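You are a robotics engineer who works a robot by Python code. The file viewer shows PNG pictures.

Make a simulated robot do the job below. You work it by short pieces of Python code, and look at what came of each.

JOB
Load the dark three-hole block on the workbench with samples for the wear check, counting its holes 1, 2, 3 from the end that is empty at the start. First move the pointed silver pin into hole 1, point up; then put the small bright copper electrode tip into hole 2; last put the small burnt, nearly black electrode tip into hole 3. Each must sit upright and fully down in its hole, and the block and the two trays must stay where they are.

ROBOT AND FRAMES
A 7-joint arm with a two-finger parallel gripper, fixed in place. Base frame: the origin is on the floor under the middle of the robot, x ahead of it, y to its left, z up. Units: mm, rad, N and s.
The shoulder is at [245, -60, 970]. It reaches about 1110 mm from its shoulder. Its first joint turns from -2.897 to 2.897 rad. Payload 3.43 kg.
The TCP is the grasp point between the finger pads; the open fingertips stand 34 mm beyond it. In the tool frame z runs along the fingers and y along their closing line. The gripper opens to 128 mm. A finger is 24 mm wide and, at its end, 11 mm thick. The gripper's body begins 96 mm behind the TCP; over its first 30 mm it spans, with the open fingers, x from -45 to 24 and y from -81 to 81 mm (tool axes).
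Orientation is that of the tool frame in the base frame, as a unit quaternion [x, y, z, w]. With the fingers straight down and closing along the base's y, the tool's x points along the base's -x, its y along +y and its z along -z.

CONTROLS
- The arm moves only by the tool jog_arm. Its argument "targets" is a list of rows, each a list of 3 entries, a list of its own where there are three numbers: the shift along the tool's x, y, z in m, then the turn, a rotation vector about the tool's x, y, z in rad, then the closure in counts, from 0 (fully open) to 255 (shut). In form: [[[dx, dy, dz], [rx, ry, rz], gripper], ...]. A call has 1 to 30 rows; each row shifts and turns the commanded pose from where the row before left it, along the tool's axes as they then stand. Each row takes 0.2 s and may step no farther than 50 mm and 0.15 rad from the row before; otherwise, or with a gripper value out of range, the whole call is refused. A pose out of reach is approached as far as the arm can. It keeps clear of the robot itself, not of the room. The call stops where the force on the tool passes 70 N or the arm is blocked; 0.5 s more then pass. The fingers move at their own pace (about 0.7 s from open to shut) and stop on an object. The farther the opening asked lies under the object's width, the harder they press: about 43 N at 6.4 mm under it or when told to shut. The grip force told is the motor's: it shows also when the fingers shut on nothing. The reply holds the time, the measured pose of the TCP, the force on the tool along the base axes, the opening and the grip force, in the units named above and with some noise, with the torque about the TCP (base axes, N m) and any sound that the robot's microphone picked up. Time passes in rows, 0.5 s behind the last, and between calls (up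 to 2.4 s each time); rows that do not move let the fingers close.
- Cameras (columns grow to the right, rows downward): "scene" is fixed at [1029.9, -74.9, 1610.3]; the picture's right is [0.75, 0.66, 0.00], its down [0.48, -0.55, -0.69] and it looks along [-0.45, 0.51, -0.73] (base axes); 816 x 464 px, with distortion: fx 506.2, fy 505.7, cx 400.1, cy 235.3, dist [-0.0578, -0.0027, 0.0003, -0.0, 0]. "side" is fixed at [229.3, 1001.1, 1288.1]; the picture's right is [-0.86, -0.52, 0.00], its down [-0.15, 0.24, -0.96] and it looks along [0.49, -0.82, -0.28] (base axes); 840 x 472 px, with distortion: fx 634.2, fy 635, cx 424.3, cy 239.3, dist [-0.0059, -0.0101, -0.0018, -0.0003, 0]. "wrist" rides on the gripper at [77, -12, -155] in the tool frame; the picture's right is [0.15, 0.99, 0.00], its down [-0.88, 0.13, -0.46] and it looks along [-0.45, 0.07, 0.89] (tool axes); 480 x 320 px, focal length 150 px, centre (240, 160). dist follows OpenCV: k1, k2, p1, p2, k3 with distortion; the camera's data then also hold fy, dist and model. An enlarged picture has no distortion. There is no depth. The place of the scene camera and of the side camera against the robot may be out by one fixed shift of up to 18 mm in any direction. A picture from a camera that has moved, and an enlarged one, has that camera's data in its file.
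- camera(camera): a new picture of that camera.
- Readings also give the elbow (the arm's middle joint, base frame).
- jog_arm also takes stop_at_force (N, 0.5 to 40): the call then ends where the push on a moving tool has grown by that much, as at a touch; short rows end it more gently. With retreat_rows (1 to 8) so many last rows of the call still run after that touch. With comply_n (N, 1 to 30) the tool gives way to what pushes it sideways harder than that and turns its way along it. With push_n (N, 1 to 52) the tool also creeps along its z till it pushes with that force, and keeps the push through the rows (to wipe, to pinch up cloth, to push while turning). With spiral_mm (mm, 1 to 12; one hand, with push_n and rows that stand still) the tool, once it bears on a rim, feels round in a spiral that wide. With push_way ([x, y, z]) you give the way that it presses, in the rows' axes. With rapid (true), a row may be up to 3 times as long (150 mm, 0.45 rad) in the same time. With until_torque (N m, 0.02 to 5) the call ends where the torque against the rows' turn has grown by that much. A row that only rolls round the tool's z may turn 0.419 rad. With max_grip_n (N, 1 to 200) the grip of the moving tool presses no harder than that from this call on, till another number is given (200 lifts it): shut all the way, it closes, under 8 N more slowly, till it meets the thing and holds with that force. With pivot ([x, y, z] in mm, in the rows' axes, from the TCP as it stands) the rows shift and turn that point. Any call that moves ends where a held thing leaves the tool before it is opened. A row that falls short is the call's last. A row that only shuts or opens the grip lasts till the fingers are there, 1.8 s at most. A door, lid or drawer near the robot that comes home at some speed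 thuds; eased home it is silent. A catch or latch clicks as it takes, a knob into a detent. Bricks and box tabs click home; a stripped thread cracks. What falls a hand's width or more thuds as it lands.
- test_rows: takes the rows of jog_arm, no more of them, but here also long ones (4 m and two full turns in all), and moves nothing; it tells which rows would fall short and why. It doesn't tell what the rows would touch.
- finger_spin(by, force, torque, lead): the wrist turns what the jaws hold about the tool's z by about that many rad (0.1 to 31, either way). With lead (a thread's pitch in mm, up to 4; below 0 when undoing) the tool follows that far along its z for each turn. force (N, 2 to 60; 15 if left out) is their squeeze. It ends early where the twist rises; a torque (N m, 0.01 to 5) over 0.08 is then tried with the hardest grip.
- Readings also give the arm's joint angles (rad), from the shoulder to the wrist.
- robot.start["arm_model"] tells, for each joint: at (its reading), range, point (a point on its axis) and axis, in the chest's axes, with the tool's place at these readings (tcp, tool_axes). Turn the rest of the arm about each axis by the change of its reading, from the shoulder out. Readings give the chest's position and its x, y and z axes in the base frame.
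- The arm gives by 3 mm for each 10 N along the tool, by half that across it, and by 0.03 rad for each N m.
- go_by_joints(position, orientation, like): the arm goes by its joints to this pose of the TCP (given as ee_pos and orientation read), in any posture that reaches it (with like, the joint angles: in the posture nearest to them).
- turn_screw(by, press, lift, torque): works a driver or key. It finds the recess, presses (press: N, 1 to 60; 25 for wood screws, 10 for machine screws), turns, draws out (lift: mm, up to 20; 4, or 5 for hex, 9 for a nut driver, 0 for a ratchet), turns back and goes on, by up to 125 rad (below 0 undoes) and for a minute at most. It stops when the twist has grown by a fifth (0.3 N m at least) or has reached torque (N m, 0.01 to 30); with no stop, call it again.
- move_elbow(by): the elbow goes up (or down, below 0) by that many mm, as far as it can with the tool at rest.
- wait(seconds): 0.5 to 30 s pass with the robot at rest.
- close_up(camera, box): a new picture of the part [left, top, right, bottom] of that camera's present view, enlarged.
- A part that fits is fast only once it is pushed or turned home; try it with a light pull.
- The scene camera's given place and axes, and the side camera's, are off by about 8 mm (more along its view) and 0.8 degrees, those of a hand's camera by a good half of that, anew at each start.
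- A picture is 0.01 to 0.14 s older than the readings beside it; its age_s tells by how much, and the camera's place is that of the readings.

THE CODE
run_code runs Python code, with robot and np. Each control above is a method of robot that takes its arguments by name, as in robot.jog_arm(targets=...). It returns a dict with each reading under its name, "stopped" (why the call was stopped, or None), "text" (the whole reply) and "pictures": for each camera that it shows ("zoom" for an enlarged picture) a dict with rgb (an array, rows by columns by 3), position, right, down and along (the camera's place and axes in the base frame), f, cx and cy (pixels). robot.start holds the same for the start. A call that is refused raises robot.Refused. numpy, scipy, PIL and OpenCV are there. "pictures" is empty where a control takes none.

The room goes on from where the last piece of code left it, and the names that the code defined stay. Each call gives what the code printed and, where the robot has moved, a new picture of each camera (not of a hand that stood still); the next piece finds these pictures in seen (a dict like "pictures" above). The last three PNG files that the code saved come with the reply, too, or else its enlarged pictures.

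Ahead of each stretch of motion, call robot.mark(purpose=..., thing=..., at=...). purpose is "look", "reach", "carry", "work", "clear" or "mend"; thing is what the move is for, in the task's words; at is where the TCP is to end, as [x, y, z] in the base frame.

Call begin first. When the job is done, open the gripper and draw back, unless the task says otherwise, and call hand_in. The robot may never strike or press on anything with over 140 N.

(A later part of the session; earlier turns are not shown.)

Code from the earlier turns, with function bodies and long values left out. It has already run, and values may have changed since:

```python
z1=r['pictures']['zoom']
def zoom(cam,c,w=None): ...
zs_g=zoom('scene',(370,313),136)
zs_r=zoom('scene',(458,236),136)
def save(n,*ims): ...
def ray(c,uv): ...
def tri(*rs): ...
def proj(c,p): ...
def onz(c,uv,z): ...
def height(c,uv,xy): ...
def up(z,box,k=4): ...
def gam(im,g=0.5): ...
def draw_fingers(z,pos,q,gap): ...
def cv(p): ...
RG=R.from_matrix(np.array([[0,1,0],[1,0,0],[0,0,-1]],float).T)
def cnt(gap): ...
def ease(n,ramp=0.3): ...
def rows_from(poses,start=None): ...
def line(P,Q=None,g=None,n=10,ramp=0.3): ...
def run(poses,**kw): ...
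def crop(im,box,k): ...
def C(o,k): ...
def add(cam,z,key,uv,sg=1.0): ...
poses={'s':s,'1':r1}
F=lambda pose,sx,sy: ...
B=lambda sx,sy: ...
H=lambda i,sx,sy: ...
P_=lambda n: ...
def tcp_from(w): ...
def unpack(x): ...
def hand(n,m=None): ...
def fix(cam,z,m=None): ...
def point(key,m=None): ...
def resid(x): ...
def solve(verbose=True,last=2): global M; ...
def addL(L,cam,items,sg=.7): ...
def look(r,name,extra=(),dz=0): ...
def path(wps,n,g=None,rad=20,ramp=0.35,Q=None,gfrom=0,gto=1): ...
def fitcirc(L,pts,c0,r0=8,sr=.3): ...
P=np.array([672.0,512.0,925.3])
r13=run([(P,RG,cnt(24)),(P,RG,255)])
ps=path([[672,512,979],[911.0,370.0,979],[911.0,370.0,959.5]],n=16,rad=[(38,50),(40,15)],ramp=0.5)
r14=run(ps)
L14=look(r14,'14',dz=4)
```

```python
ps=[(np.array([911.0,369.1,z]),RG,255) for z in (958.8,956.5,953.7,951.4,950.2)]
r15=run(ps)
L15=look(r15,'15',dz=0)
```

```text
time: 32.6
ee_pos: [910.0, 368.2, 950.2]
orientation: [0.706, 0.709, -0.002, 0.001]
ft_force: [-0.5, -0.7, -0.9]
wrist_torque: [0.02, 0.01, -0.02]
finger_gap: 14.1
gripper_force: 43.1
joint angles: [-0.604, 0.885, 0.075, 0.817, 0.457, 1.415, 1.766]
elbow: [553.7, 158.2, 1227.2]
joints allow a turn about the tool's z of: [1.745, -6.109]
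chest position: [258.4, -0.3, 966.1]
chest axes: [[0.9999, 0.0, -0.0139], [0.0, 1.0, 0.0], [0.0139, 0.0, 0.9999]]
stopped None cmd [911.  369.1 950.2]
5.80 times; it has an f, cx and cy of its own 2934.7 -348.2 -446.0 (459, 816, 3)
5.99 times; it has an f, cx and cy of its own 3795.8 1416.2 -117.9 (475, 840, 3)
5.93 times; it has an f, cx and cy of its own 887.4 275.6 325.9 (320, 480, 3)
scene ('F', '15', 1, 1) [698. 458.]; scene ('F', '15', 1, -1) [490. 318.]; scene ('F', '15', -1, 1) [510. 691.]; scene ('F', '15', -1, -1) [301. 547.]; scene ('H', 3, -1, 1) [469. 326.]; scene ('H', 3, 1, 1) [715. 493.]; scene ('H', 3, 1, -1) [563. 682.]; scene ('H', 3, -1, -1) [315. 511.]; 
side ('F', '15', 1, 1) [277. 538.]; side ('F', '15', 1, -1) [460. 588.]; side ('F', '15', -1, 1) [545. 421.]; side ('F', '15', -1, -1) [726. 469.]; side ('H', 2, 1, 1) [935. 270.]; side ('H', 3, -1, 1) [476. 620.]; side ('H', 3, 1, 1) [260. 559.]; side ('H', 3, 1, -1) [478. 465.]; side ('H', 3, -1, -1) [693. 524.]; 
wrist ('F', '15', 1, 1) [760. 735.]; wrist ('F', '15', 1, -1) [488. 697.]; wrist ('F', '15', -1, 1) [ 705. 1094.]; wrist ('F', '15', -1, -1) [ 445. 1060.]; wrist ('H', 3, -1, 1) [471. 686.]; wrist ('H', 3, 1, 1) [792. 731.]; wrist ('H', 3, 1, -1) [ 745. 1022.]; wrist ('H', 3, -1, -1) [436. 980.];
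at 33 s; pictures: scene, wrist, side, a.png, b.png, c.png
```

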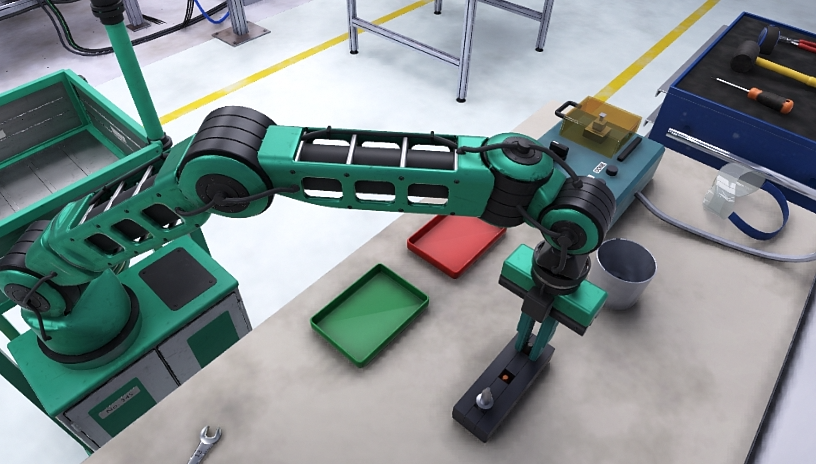

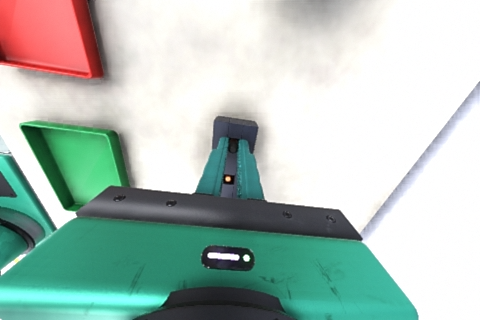

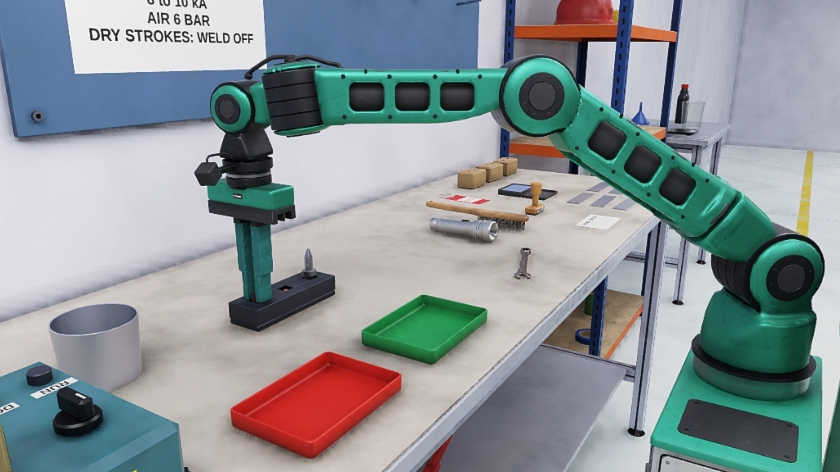

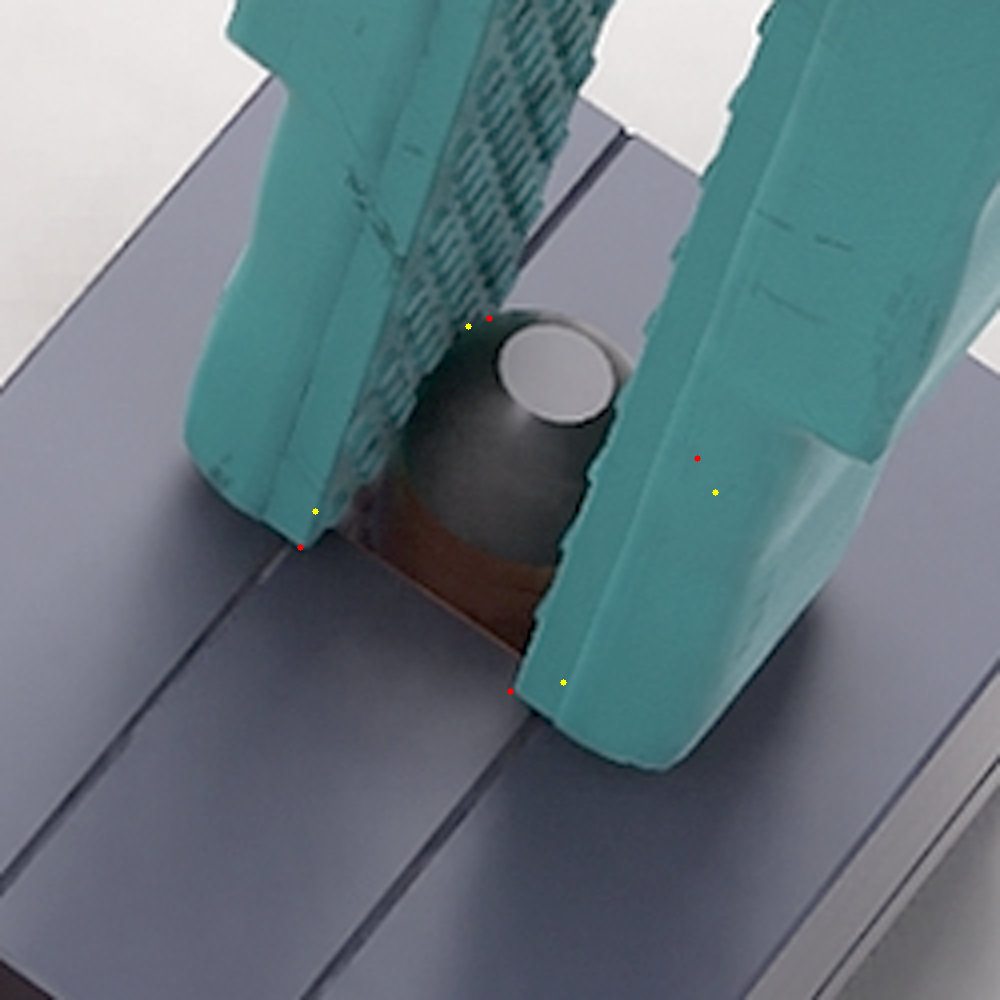

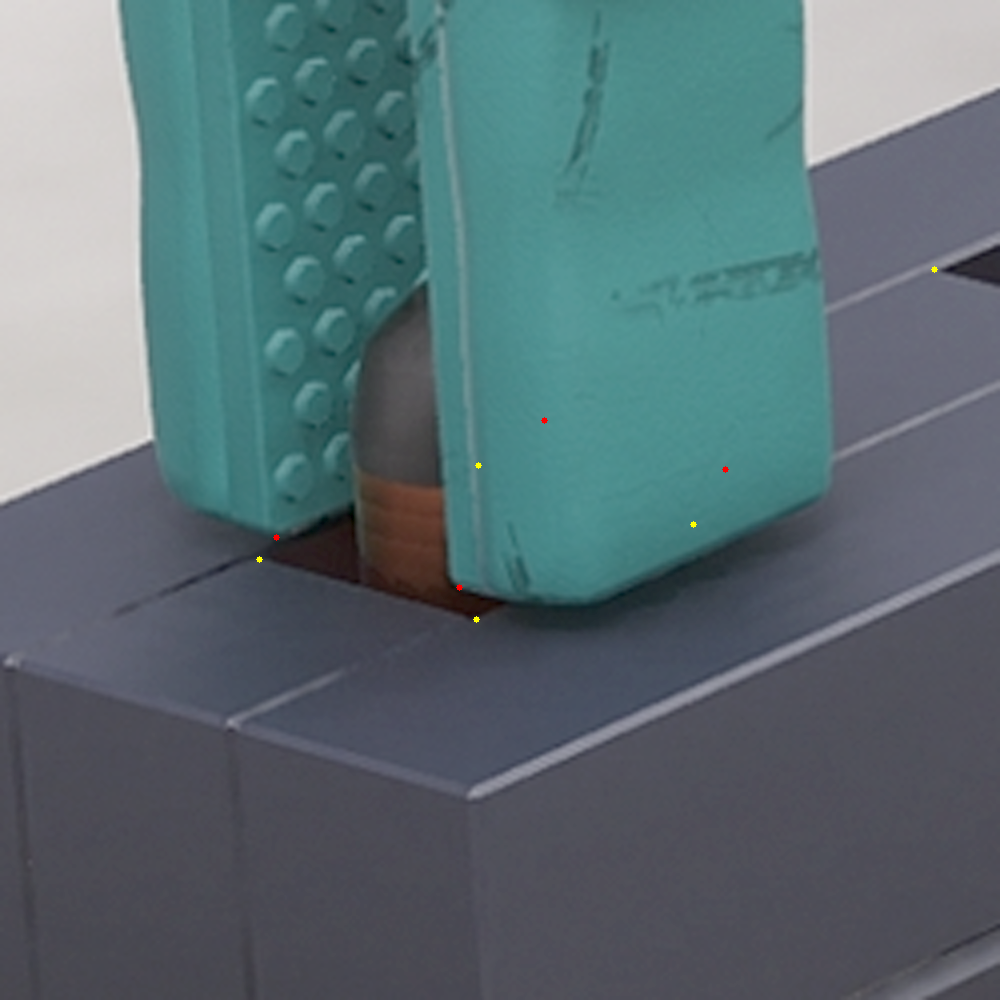

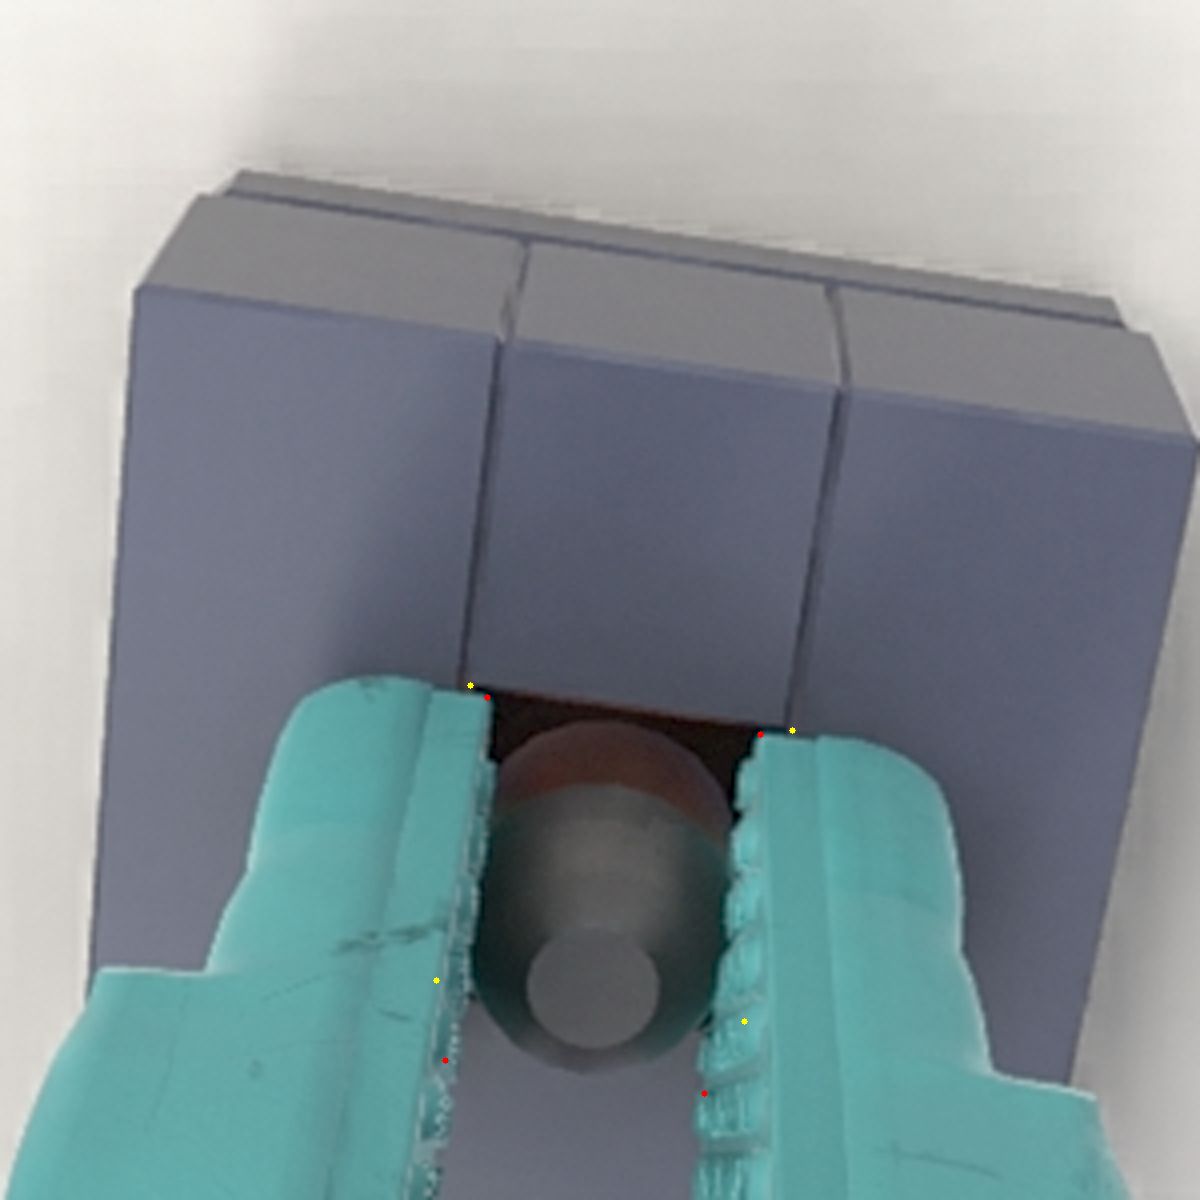

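```python
robot.mark(purpose='clear',thing='burnt, nearly black electrode tip',at=[910,369,949])
P=np.array([911.1,369.5,949.4])
r16=run([(P,RG,255),(P,RG,cnt(19.5))])
L16=look(r16,'16',dz=0)
```

```text
time: 33.5
ee_pos: [909.9, 368.6, 949.5]
orientation: [0.706, 0.709, -0.002, 0.0]
ft_force: [0.0, -0.3, -0.3]
wrist_torque: [-0.04, 0.01, 0.01]
finger_gap: 20.1
gripper_force: 0.0
joint angles: [-0.606, 0.888, 0.073, 0.812, 0.457, 1.419, 1.766]
elbow: [554.5, 154.9, 1223.5]
joints allow a turn about the tool's z of: [1.745, -6.109]
chest position: [258.4, -0.3, 966.1]
chest axes: [[0.9999, 0.0, -0.0138], [0.0, 1.0, 0.0], [0.0138, 0.0, 0.9999]]
stopped None cmd [911.1 369.5 949.4]
5.80 times; it has an f, cx and cy of its own 2934.7 -348.2 -446.0 (459, 816, 3)
5.99 times; it has an f, cx and cy of its own 3795.8 1416.2 -123.8 (475, 840, 3)
5.93 times; it has an f, cx and cy of its own 887.4 275.6 325.9 (320, 480, 3)
scene ('F', '16', 1, 1) [737. 485.]; scene ('F', '16', 1, -1) [451. 292.]; scene ('F', '16', -1, 1) [550. 719.]; scene ('F', '16', -1, -1) [262. 520.]; scene ('H', 3, -1, 1) [469. 326.]; scene ('H', 3, 1, 1) [715. 493.]; scene ('H', 3, 1, -1) [563. 682.]; scene ('H', 3, -1, -1) [315. 511.]; 
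side ('F', '16', 1, 1) [244. 526.]; side ('F', '16', 1, -1) [496. 595.]; side ('F', '16', -1, 1) [512. 409.]; side ('F', '16', -1, -1) [762. 476.]; side ('H', 2, 1, 1) [939. 254.]; side ('H', 3, -1, 1) [480. 604.]; side ('H', 3, 1, 1) [264. 543.]; side ('H', 3, 1, -1) [482. 450.]; side ('H', 3, -1, -1) [697. 508.]; 
wrist ('F', '16', 1, 1) [812. 742.]; wrist ('F', '16', 1, -1) [435. 690.]; wrist ('F', '16', -1, 1) [ 754. 1100.]; wrist ('F', '16', -1, -1) [ 396. 1054.]; wrist ('H', 3, -1, 1) [472. 697.]; wrist ('H', 3, 1, 1) [794. 743.]; wrist ('H', 3, 1, -1) [ 746. 1034.]; wrist ('H', 3, -1, -1) [437. 992.];
at 34 s; pictures: scene, wrist, side, a.png, b.png, c.png
```

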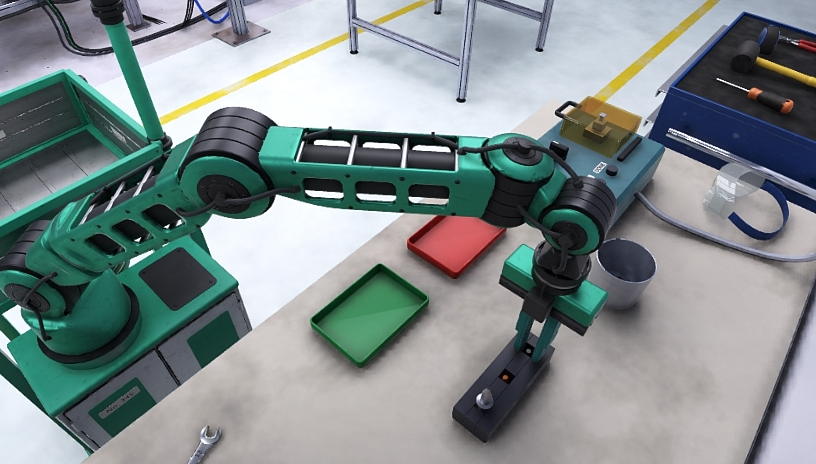

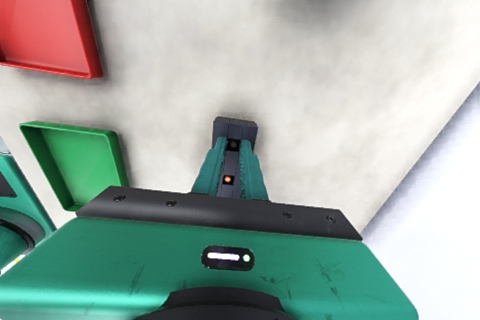

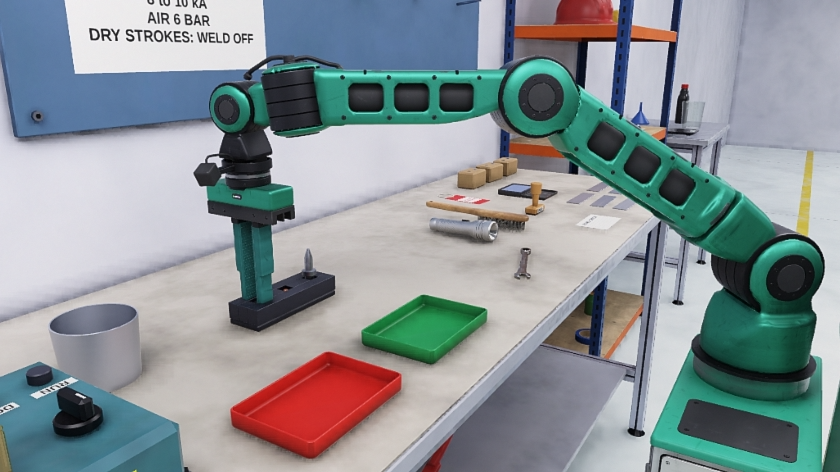

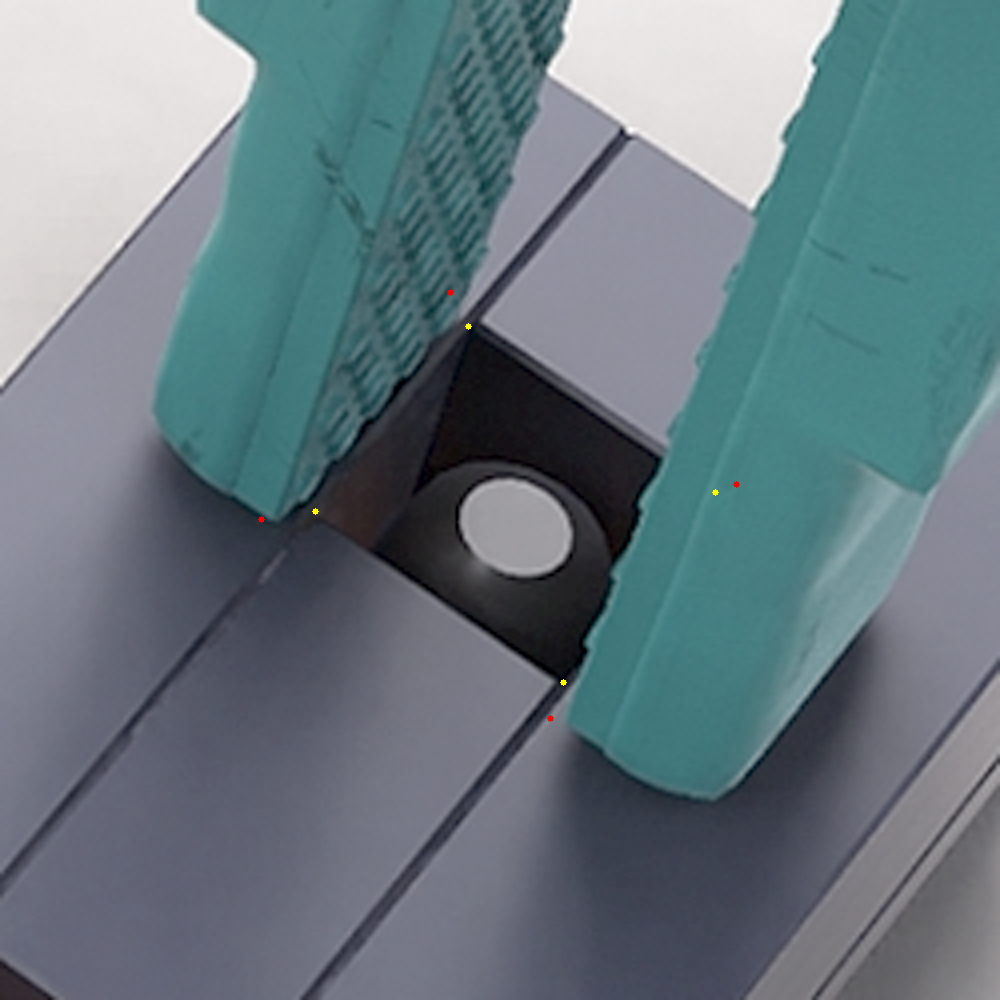

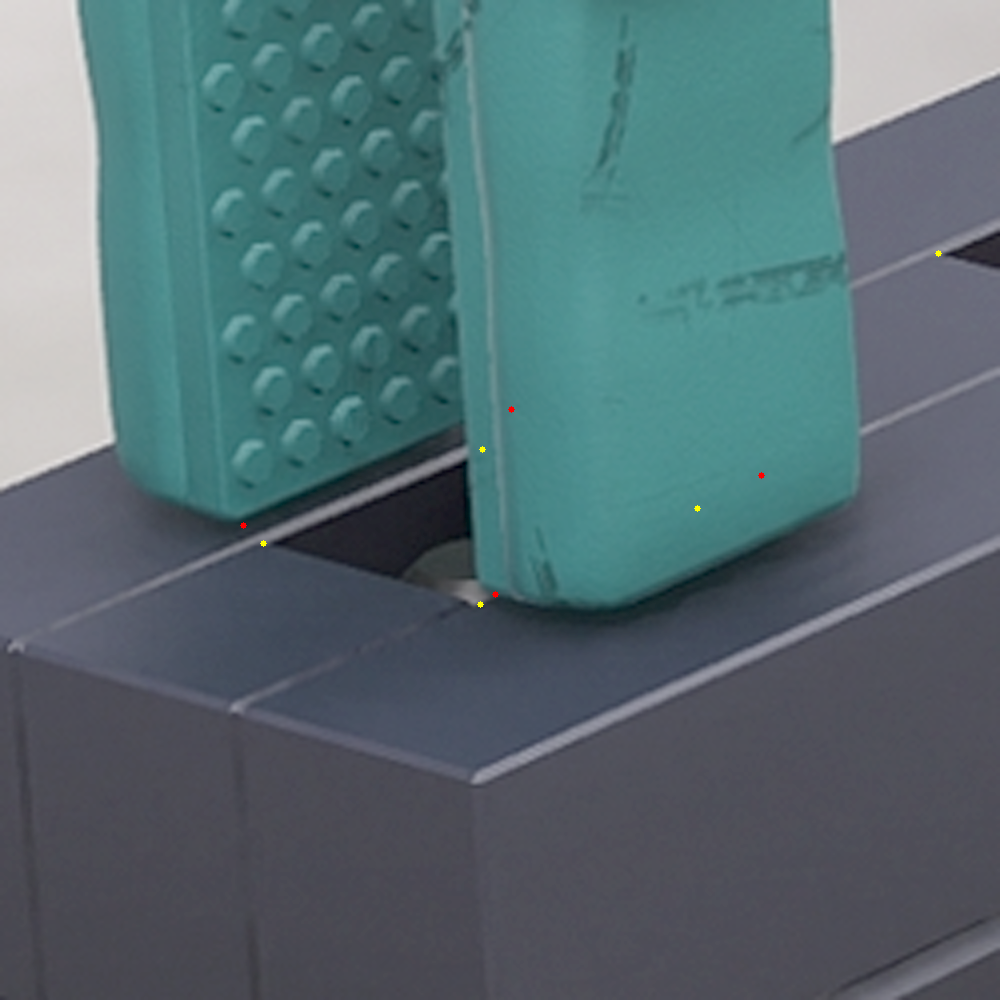

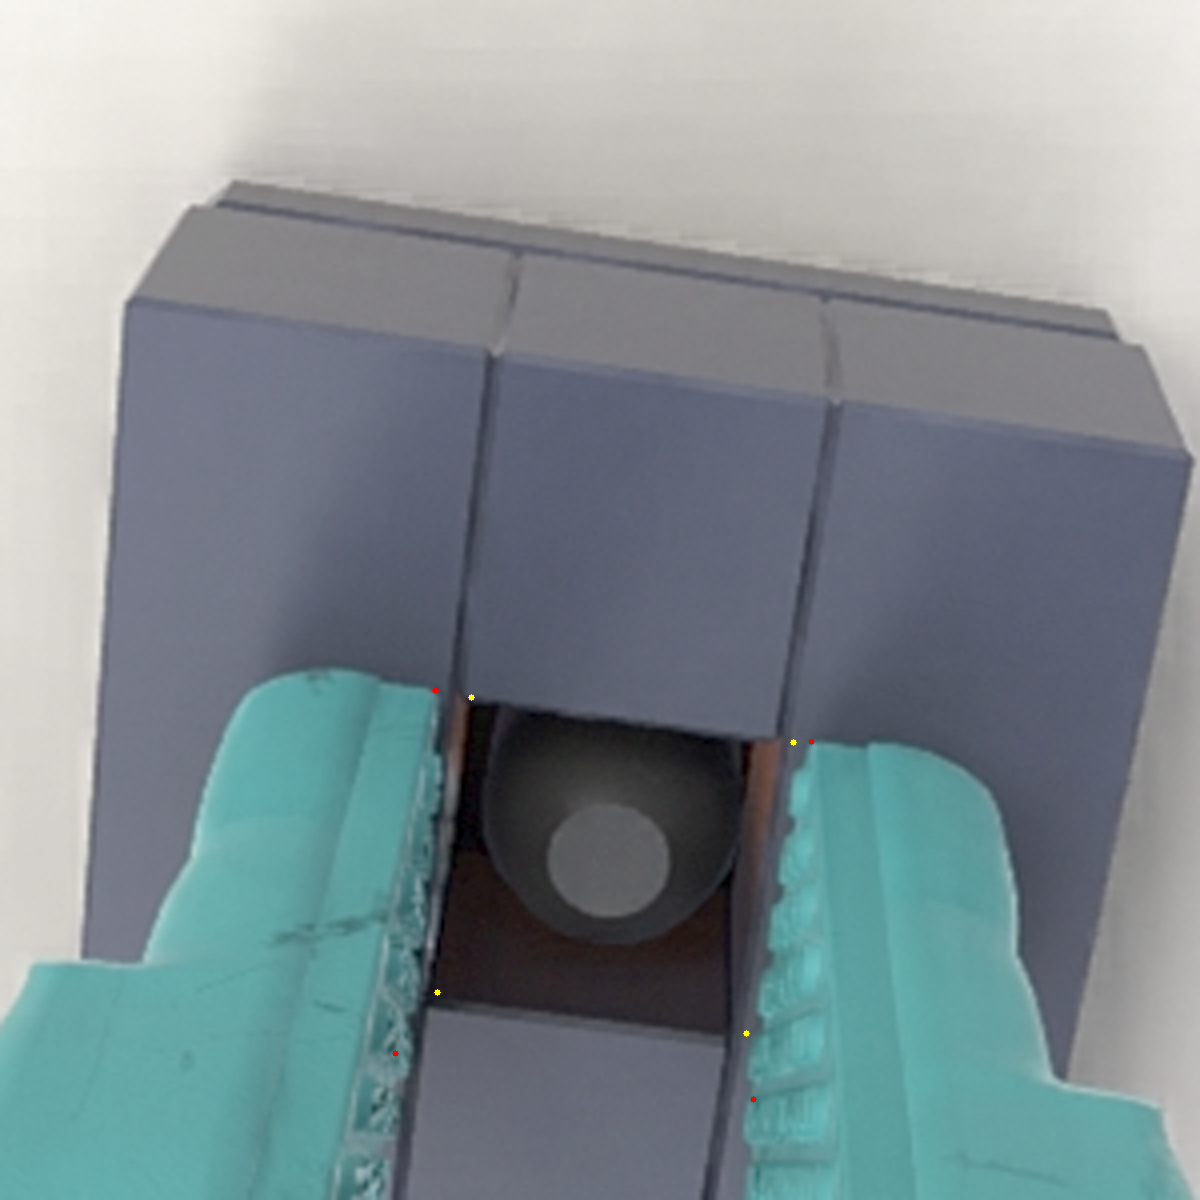

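```python
ps=path([[911.1,369.5,1010],[830,369.5,1090]],n=8,rad=[(40,50)],ramp=0.5)
ps=[(p,Q,g if i<2 else 0) for i,(p,Q,g) in enumerate(ps)]
robot.mark(purpose='clear',thing='three-hole block',at=[830,370,1090])
r17=run(ps)
f1=robot.close_up(camera='scene',box=[440,315,576,451])['pictures']['zoom']
f2=robot.close_up(camera='side',box=[215,250,355,340])['pictures']['zoom']
f3=zoom('scene',(520,358),136)
fg=zoom('scene',(370,313),136);fr=zoom('scene',(458,236),136)
print('bk top',tri(*[ray(fix(c,L16[c][0]),L16[c][1](*uv)) for c,uv in(('scene',(516,527)),('side',(474,560)))]))
mix=lambda a,b:(a['rgb'].astype(float)+b['rgb'])/2
save('a.png',gam(f1['rgb'],.7),gam(f3['rgb'],.7));save('b.png',gam(crop(f2['rgb'],(100,0,720,450),2),.7));save('c.png',mix(fg,zs_g),mix(fr,zs_r),mix(f1,z1)[:,200:600])
```

```text
time: 35.4
ee_pos: [828.8, 367.7, 1090.1]
orientation: [0.708, 0.706, 0.0, 0.001]
ft_force: [-0.7, 0.2, -0.2]
wrist_torque: [0.05, -0.01, -0.01]
finger_gap: 127.9
gripper_force: 0.2
joint angles: [-0.71, 0.665, -0.023, 0.887, 0.438, 1.58, 1.827]
elbow: [482.8, 144.5, 1302.1]
joints allow a turn about the tool's z of: [1.92, -6.283]
chest position: [258.3, -0.3, 966.2]
chest axes: [[0.9999, 0.0, -0.0137], [0.0, 1.0, 0.0], [0.0137, 0.0, 0.9999]]
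stopped None cmd [ 830.   369.5 1090. ]
5.72 times; it has an f, cx and cy of its own 2896.3 -286.3 -480.6 (459, 816, 3)
5.84 times; it has an f, cx and cy of its own 2954.2 584.6 -226.3 (459, 816, 3)
5.86 times; it has an f, cx and cy of its own 2964.1 67.5 225.3 (459, 816, 3)
bk top (array([910.94, 370.19, 911.74]), [0.06645625425510662, 0.06645625425500373])
at 35 s; pictures: scene, wrist, side, a.png, b.png
```

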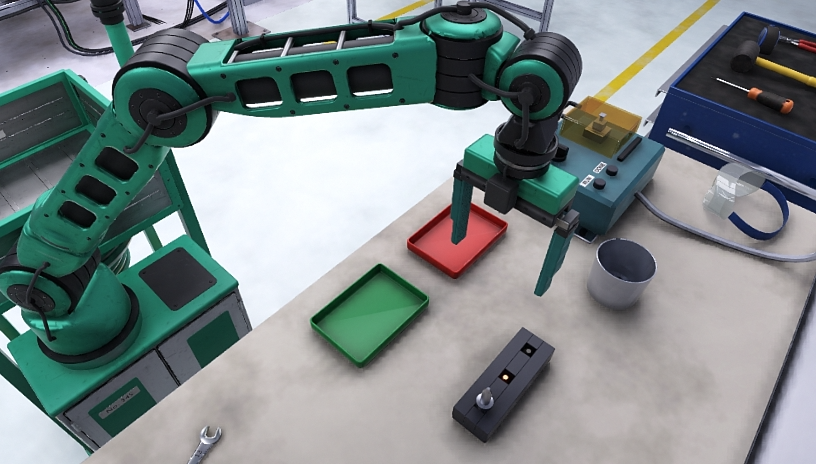

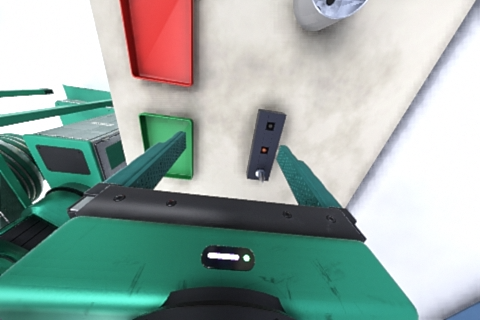

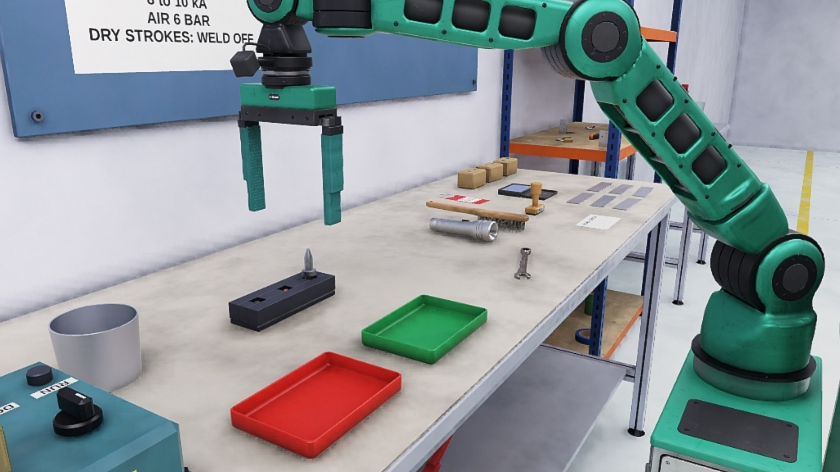

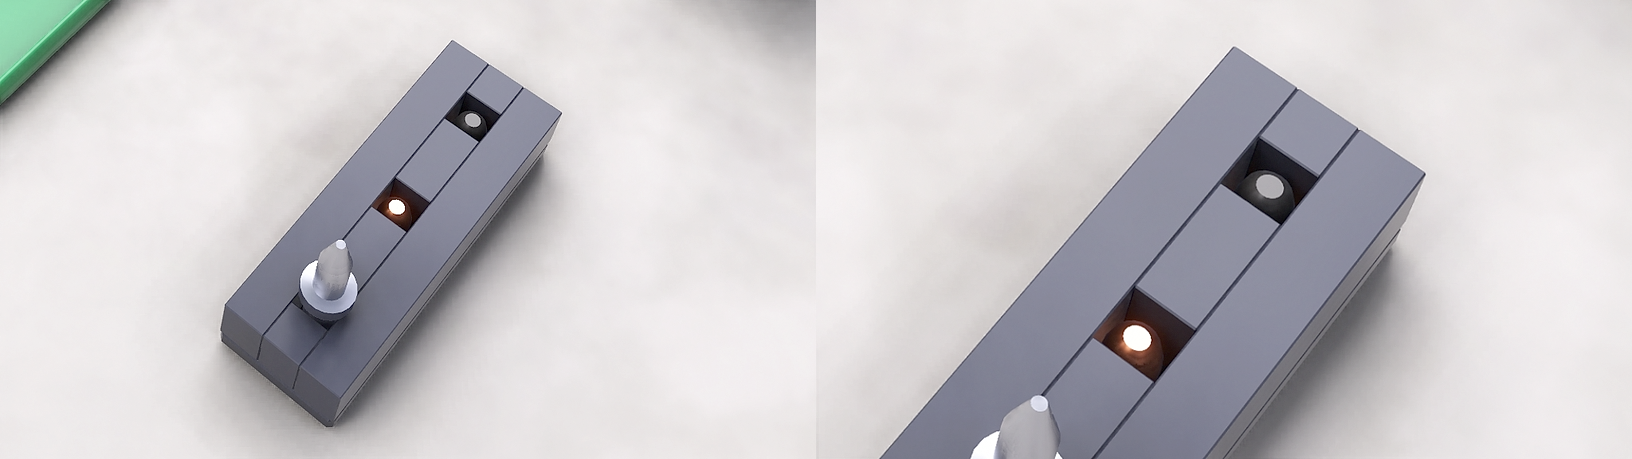

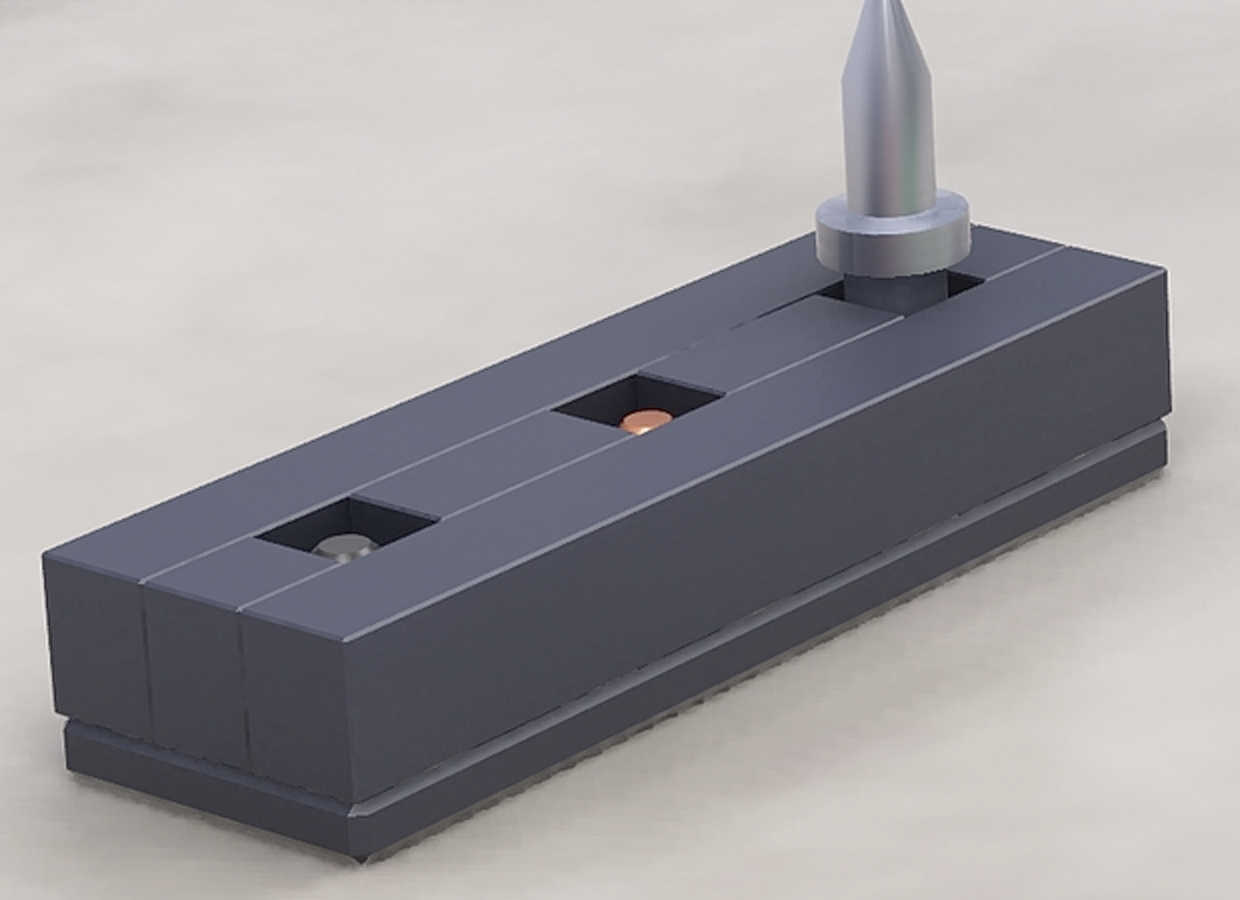

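Request:
hand_in()

```text
Handed in.
```

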